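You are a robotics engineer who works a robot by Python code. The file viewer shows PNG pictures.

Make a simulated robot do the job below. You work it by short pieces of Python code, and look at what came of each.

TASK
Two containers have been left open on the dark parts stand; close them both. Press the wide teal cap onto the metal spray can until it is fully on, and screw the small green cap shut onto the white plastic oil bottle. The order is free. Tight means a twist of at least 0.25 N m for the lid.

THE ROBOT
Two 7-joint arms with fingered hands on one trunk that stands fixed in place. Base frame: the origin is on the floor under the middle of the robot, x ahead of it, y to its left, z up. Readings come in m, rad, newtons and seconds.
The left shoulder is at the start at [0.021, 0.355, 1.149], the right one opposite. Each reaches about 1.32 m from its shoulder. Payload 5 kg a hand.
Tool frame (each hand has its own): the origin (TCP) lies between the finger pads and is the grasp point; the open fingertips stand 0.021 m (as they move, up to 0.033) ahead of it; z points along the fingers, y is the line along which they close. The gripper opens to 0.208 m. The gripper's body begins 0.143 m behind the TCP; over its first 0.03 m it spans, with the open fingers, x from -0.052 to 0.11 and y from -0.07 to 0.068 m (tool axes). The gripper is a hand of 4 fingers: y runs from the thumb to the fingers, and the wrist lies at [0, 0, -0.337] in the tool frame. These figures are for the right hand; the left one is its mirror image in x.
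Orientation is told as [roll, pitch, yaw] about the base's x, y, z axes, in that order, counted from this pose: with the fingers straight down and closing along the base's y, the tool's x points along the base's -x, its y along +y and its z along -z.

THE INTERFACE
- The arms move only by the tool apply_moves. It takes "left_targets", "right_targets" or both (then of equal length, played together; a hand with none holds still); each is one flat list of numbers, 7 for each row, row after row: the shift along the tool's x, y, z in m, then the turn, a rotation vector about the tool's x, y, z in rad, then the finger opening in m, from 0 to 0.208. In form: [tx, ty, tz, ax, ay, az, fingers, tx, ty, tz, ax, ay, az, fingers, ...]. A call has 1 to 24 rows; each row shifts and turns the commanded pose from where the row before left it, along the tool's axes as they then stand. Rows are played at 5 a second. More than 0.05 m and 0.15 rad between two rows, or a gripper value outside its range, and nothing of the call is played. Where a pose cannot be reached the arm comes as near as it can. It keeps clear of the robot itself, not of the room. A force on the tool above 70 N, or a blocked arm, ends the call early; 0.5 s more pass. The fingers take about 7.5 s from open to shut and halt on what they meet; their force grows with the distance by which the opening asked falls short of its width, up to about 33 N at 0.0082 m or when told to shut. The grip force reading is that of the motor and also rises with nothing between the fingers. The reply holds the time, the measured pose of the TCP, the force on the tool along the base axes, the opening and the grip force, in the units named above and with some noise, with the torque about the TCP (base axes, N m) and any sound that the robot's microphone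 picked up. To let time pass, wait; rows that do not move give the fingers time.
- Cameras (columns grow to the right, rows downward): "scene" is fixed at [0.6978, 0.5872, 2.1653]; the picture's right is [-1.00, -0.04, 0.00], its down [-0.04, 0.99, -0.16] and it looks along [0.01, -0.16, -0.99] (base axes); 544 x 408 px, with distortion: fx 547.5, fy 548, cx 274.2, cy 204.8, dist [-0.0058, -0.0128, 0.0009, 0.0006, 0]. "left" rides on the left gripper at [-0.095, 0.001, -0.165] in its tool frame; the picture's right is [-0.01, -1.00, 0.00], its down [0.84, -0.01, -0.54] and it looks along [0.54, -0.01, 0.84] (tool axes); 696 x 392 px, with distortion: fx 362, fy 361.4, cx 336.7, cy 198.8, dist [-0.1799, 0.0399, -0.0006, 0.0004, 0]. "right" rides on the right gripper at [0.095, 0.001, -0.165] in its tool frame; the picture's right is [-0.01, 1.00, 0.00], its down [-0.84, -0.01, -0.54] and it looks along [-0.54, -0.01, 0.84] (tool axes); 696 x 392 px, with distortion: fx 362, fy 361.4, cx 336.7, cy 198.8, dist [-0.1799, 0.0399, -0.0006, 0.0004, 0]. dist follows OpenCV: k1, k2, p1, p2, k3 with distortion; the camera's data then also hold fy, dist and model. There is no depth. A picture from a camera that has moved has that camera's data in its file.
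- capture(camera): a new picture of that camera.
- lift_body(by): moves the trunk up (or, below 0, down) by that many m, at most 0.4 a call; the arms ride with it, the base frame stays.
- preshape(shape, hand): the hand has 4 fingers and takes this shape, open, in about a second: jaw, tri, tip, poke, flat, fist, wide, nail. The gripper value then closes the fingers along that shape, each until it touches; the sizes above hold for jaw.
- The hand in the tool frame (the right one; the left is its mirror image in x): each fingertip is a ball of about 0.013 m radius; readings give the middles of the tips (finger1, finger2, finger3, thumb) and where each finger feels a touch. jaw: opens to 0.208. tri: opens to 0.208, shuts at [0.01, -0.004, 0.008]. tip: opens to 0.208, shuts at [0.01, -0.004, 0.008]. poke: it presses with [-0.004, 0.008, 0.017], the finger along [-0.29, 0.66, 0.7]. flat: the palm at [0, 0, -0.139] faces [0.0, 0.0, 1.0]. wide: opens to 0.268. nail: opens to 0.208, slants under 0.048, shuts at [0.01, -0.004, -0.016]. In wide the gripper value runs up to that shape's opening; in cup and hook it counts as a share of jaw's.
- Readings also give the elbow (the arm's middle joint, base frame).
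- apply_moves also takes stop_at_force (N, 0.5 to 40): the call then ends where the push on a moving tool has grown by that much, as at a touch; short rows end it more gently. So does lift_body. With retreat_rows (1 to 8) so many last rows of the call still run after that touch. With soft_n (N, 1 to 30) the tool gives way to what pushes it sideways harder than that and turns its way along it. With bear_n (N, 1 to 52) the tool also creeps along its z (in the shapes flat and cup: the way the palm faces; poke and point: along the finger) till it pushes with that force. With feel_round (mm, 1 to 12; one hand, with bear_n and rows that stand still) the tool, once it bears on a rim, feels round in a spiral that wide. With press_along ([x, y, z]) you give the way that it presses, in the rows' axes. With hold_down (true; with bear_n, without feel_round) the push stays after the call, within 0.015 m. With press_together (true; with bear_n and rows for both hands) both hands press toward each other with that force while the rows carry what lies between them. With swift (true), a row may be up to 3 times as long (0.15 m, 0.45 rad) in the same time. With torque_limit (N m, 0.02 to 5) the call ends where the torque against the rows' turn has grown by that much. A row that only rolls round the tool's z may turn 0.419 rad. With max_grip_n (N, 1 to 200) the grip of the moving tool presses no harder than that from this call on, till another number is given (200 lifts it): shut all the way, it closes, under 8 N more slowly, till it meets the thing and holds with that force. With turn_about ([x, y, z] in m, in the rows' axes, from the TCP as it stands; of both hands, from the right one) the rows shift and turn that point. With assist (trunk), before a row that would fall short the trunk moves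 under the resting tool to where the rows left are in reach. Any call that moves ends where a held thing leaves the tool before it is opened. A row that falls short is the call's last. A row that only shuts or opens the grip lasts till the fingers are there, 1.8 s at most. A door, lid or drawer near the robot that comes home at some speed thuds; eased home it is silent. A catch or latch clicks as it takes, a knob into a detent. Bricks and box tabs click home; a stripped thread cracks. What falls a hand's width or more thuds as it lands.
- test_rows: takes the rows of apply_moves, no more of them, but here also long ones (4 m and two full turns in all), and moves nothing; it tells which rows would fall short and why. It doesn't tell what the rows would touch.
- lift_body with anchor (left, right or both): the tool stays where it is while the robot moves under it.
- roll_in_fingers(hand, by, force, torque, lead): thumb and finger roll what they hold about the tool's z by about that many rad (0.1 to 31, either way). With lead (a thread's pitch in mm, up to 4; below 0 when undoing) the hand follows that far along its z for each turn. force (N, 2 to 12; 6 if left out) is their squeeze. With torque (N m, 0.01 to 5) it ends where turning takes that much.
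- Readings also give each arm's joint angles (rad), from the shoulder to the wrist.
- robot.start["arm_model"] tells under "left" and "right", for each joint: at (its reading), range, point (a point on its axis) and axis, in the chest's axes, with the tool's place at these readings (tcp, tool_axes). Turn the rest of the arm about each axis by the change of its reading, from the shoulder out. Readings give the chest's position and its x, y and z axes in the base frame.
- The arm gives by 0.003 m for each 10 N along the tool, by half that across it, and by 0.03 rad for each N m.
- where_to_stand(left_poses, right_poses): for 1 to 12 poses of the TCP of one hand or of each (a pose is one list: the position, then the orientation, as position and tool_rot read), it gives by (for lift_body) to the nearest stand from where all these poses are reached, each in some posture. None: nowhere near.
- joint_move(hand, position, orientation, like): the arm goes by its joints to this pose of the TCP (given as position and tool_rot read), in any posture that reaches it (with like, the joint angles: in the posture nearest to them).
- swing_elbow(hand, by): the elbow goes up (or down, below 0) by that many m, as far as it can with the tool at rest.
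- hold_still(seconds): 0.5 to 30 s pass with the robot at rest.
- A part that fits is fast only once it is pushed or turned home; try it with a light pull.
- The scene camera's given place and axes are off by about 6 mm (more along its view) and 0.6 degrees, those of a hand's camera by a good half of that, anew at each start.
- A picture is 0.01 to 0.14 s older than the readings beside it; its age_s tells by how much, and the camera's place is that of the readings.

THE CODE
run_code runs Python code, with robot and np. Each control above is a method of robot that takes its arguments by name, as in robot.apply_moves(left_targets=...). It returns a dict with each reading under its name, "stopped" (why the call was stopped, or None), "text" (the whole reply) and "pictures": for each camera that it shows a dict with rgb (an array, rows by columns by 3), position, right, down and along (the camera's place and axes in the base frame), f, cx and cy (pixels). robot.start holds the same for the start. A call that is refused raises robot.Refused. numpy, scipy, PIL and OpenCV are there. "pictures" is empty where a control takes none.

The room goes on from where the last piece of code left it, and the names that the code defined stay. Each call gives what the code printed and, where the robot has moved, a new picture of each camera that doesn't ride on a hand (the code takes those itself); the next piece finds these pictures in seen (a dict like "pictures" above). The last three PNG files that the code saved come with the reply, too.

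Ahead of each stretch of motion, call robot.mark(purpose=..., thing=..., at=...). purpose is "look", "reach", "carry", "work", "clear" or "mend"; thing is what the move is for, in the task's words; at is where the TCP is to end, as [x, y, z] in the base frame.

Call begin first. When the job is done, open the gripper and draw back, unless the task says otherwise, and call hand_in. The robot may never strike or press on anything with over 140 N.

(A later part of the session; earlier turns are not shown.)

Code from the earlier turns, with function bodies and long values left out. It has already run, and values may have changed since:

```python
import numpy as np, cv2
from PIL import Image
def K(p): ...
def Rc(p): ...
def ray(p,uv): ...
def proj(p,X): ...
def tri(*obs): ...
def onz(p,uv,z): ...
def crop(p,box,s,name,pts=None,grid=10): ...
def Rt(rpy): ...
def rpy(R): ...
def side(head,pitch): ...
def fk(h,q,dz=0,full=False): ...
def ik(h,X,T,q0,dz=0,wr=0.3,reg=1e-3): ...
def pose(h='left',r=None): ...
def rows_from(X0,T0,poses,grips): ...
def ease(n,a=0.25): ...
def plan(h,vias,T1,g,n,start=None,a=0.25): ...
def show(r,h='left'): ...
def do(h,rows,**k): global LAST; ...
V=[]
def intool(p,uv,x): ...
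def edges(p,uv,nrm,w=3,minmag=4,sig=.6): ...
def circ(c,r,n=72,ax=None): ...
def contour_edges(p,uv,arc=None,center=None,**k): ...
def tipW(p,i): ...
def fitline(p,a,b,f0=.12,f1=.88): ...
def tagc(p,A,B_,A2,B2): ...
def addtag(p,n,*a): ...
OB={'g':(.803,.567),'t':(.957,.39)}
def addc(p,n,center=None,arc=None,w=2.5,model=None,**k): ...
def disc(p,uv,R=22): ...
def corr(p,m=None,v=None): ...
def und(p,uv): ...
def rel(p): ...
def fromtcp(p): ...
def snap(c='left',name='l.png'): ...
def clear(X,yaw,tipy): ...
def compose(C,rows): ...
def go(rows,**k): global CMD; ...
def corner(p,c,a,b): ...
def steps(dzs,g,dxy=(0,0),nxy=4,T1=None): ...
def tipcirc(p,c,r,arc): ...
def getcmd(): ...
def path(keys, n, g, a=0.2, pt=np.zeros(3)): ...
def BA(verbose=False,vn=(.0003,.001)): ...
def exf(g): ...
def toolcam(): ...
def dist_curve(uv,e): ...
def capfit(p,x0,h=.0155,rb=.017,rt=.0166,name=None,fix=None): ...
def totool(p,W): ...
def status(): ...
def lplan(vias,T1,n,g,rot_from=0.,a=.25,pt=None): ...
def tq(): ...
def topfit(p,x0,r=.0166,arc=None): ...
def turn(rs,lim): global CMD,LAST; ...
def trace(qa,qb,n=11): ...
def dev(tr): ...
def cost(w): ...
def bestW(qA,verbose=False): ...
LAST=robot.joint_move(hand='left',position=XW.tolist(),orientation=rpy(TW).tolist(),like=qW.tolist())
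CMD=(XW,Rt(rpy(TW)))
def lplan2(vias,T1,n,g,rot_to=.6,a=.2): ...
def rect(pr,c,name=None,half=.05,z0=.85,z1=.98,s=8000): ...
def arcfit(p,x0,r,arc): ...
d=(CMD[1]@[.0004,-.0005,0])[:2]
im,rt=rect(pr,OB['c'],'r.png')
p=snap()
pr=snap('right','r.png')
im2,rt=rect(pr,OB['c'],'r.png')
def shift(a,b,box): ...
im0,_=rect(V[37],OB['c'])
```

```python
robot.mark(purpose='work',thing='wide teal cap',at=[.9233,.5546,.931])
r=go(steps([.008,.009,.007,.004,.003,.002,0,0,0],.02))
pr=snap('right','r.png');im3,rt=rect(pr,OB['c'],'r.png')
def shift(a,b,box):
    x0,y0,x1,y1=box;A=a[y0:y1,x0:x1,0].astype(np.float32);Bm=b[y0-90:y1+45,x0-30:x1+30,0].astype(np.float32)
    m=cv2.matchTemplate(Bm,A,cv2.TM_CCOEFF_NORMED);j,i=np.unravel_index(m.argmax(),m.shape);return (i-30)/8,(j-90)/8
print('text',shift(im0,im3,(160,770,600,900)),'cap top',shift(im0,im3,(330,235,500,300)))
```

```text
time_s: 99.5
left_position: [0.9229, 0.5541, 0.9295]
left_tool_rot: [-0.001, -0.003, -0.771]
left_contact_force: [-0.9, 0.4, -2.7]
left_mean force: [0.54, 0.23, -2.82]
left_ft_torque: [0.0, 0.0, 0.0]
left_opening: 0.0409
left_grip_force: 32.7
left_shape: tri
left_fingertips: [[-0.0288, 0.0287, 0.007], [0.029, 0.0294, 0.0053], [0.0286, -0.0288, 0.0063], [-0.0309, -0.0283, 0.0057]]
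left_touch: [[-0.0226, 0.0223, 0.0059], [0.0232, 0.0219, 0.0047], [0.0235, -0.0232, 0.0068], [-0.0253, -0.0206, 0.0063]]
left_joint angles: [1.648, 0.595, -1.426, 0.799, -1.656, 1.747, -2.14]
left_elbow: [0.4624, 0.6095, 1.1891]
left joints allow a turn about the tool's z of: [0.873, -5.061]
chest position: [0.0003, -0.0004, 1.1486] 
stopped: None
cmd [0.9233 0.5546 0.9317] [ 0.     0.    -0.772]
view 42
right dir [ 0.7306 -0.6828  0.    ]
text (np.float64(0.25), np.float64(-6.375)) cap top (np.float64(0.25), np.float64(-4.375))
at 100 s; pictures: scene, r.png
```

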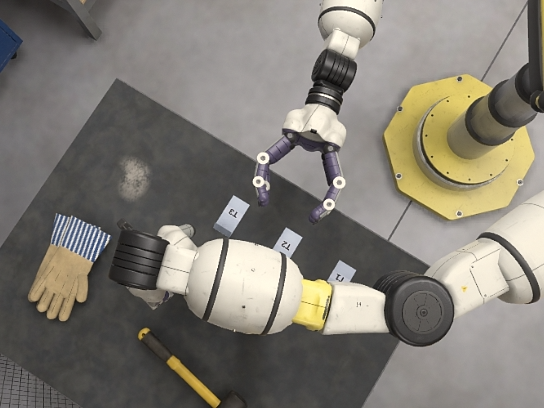

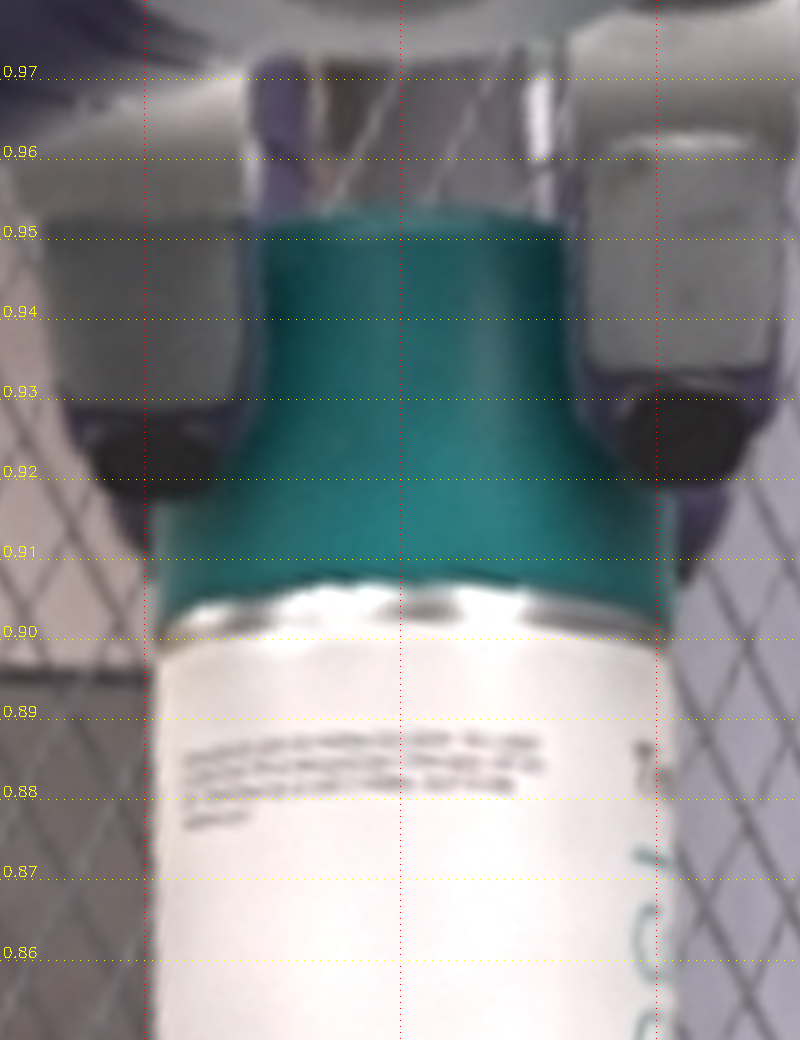

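```python
robot.mark(purpose='carry',thing='metal spray can',at=[.9233,.5546,.923])
r=go(steps([-.003]+[-.0015]*8,.02),stop_at_force=4)
assert LAST['left_position'][2]<.9245
W,L=getcmd();T=Rt([0,0,-.771]);CMD=((W-L@T.T).mean(0),T);x,y,z=CMD[0]
robot.mark(purpose='clear',thing='wide teal cap',at=[.83,.57,1.09])
rows=[0,0,0,0,0,0,.07]+lplan2([[x,y,.975],[x-.02,y+.003,1.02],[.83,.57,1.09]],T,9,.085,a=.3)
t=robot.test_rows(left_targets=rows)['text'].split('\n')[0];print(t);assert 'every row' in t
go(rows[:7]);assert LAST['left_opening']>.06
go(rows[7:])
p=snap();pr=snap('right','r.png');crop(pr,(90,0,390,130),4,'r.png',grid=0);Image.open('r.png').rotate(180).save('r.png')
im4,rt=rect(pr,OB['c'],'a.png')
```

```text
time_s: 101.4
left_position: [0.9221, 0.5538, 0.9235]
left_tool_rot: [0.001, -0.003, -0.771]
left_contact_force: [-1.1, 0.1, 1.2]
left_ft_torque: [0.07, 0.02, 0.01]
left_opening: 0.0409
left_grip_force: 32.8
left_shape: tri
left_fingertips: [[-0.0288, 0.0287, 0.007], [0.0285, 0.0295, 0.0045], [0.0286, -0.0288, 0.0063], [-0.0309, -0.0283, 0.0057]]
left_touch: [[-0.0226, 0.0217, 0.006], [0.0223, 0.0219, 0.0053], [0.0224, -0.0234, 0.0061], [-0.0247, -0.0217, 0.0059]]
left_joint angles: [1.641, 0.599, -1.428, 0.808, -1.658, 1.74, -2.136]
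left_elbow: [0.4618, 0.6114, 1.1858]
left joints allow a turn about the tool's z of: [0.873, -5.061]
chest position: [0.0002, -0.0005, 1.1486]
stopped in row 7 (left hand): the force on the tool changed by as much as was asked; the commanded pose now lies on the row's line, as far along as the tool got 
stopped: stopped in row 7 (left hand): the force on the tool changed by as much as was asked; the commanded pose now lies on the row's line, as far along as the tool got
cmd [0.9221 0.5538 0.9235] [ 0.001 -0.003 -0.771]
max step 0.028 0.0
every row is in reach
time_s: 102.8
left_position: [0.9221, 0.5537, 0.9234]
left_tool_rot: [-0.001, -0.003, -0.771]
left_contact_force: [-0.5, -0.2, 0.8]
left_mean force: [-0.58, 0.11, 0.2]
left_ft_torque: [0.0, 0.0, 0.0]
left_opening: 0.0701
left_grip_force: 0.2
left_shape: tri
left_fingertips: [[-0.0299, 0.0484, 0.0087], [0.0291, 0.0483, 0.0077], [0.0295, -0.0487, 0.0082], [-0.0299, -0.0477, 0.0095]]
left_joint angles: [1.641, 0.599, -1.426, 0.806, -1.656, 1.74, -2.138]
left_elbow: [0.4618, 0.6114, 1.1858]
left joints allow a turn about the tool's z of: [0.873, -5.061]
chest position: [0.0002, -0.0005, 1.1487] 
stopped: None
cmd [0.9231 0.5538 0.9229] [ 0.     0.    -0.771]
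time_s: 105.1
left_position: [0.8304, 0.572, 1.092]
left_tool_rot: [0.005, -0.004, -0.771]
left_contact_force: [-0.5, 0.4, 0.1]
left_ft_torque: [-0.04, 0.06, -0.02]
left_opening: 0.0839
left_grip_force: 0.0
left_shape: tri
left_fingertips: [[-0.0289, 0.0549, 0.0083], [0.0299, 0.0556, 0.0082], [0.0297, -0.0555, 0.0085], [-0.0304, -0.0542, 0.0092]]
left_joint angles: [1.904, 0.757, -1.567, 1.068, -1.471, 1.883, -2.016]
left_elbow: [0.3968, 0.6816, 1.2808]
left joints allow a turn about the tool's z of: [0.873, -5.061]
chest position: [0.0003, -0.0005, 1.1488] 
stopped: None
cmd [0.83 0.57 1.09] [ 0.     0.    -0.771]
view 43
view 44
right dir [ 0.7307 -0.6827  0.    ]
at 105 s; pictures: scene, l.png, r.png, a.png
```

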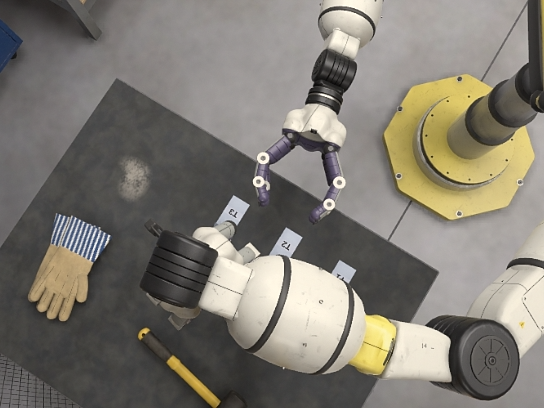

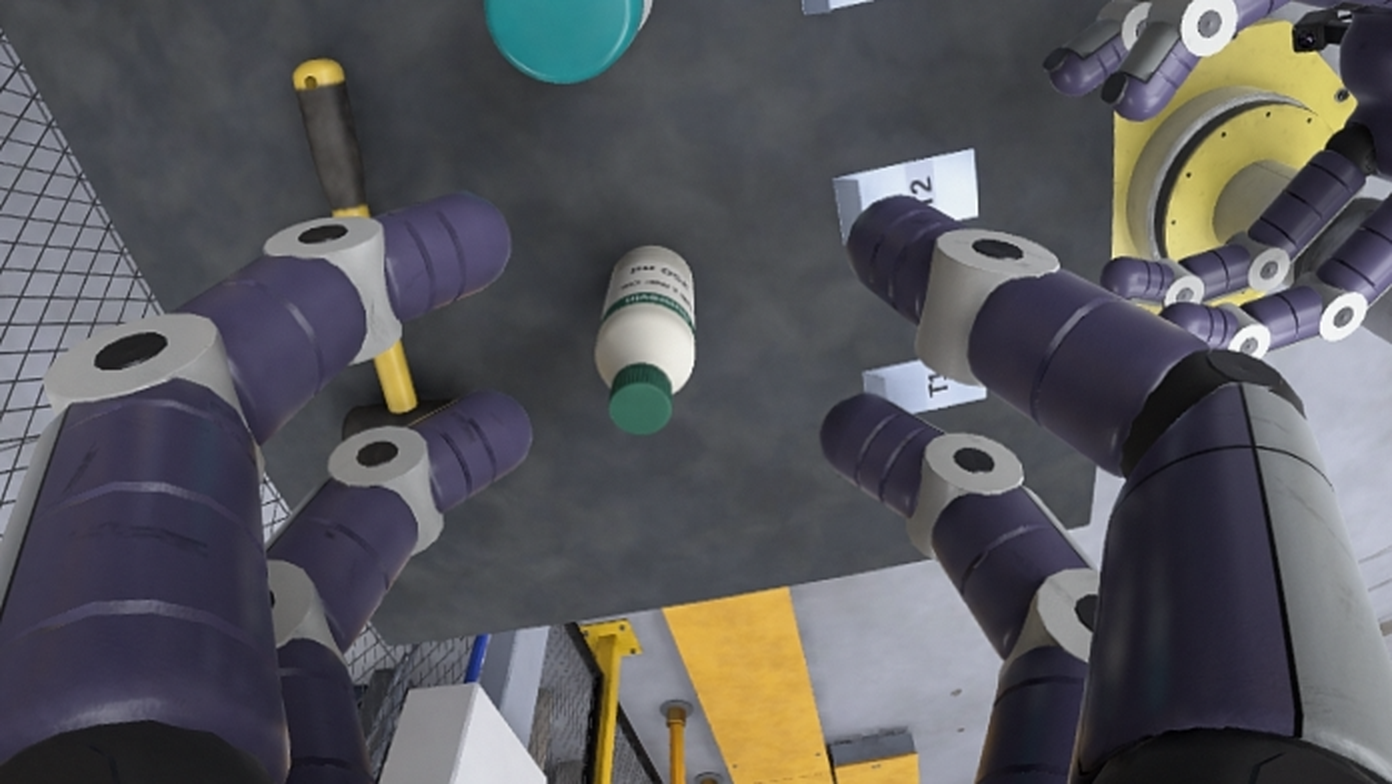

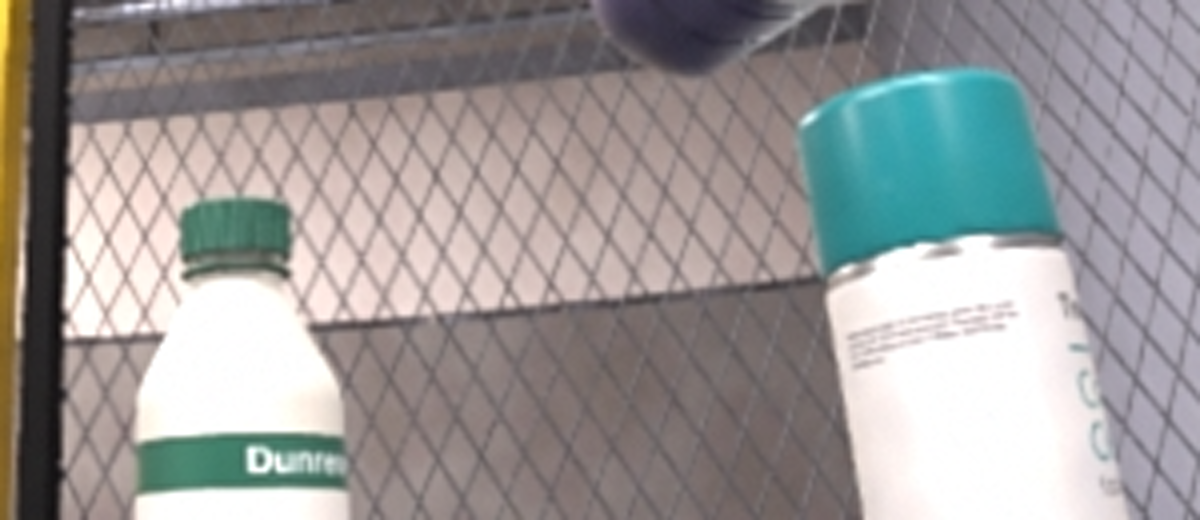

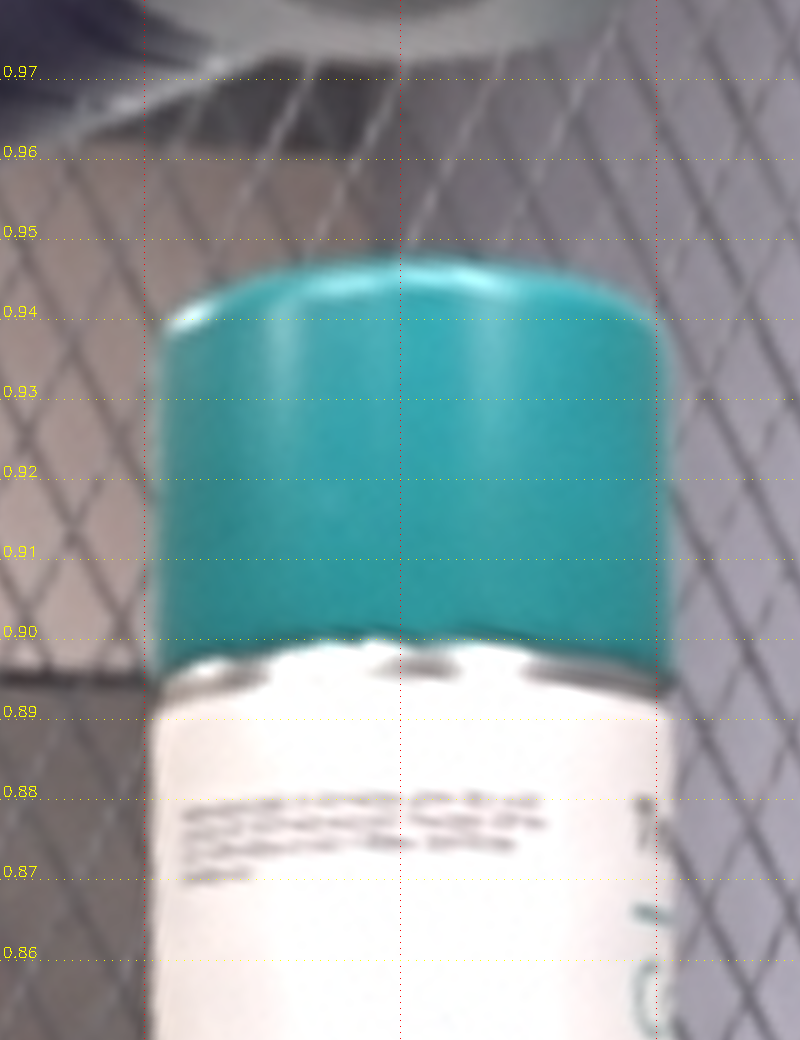

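Request:
hand_in()

```text
Handed in.
```

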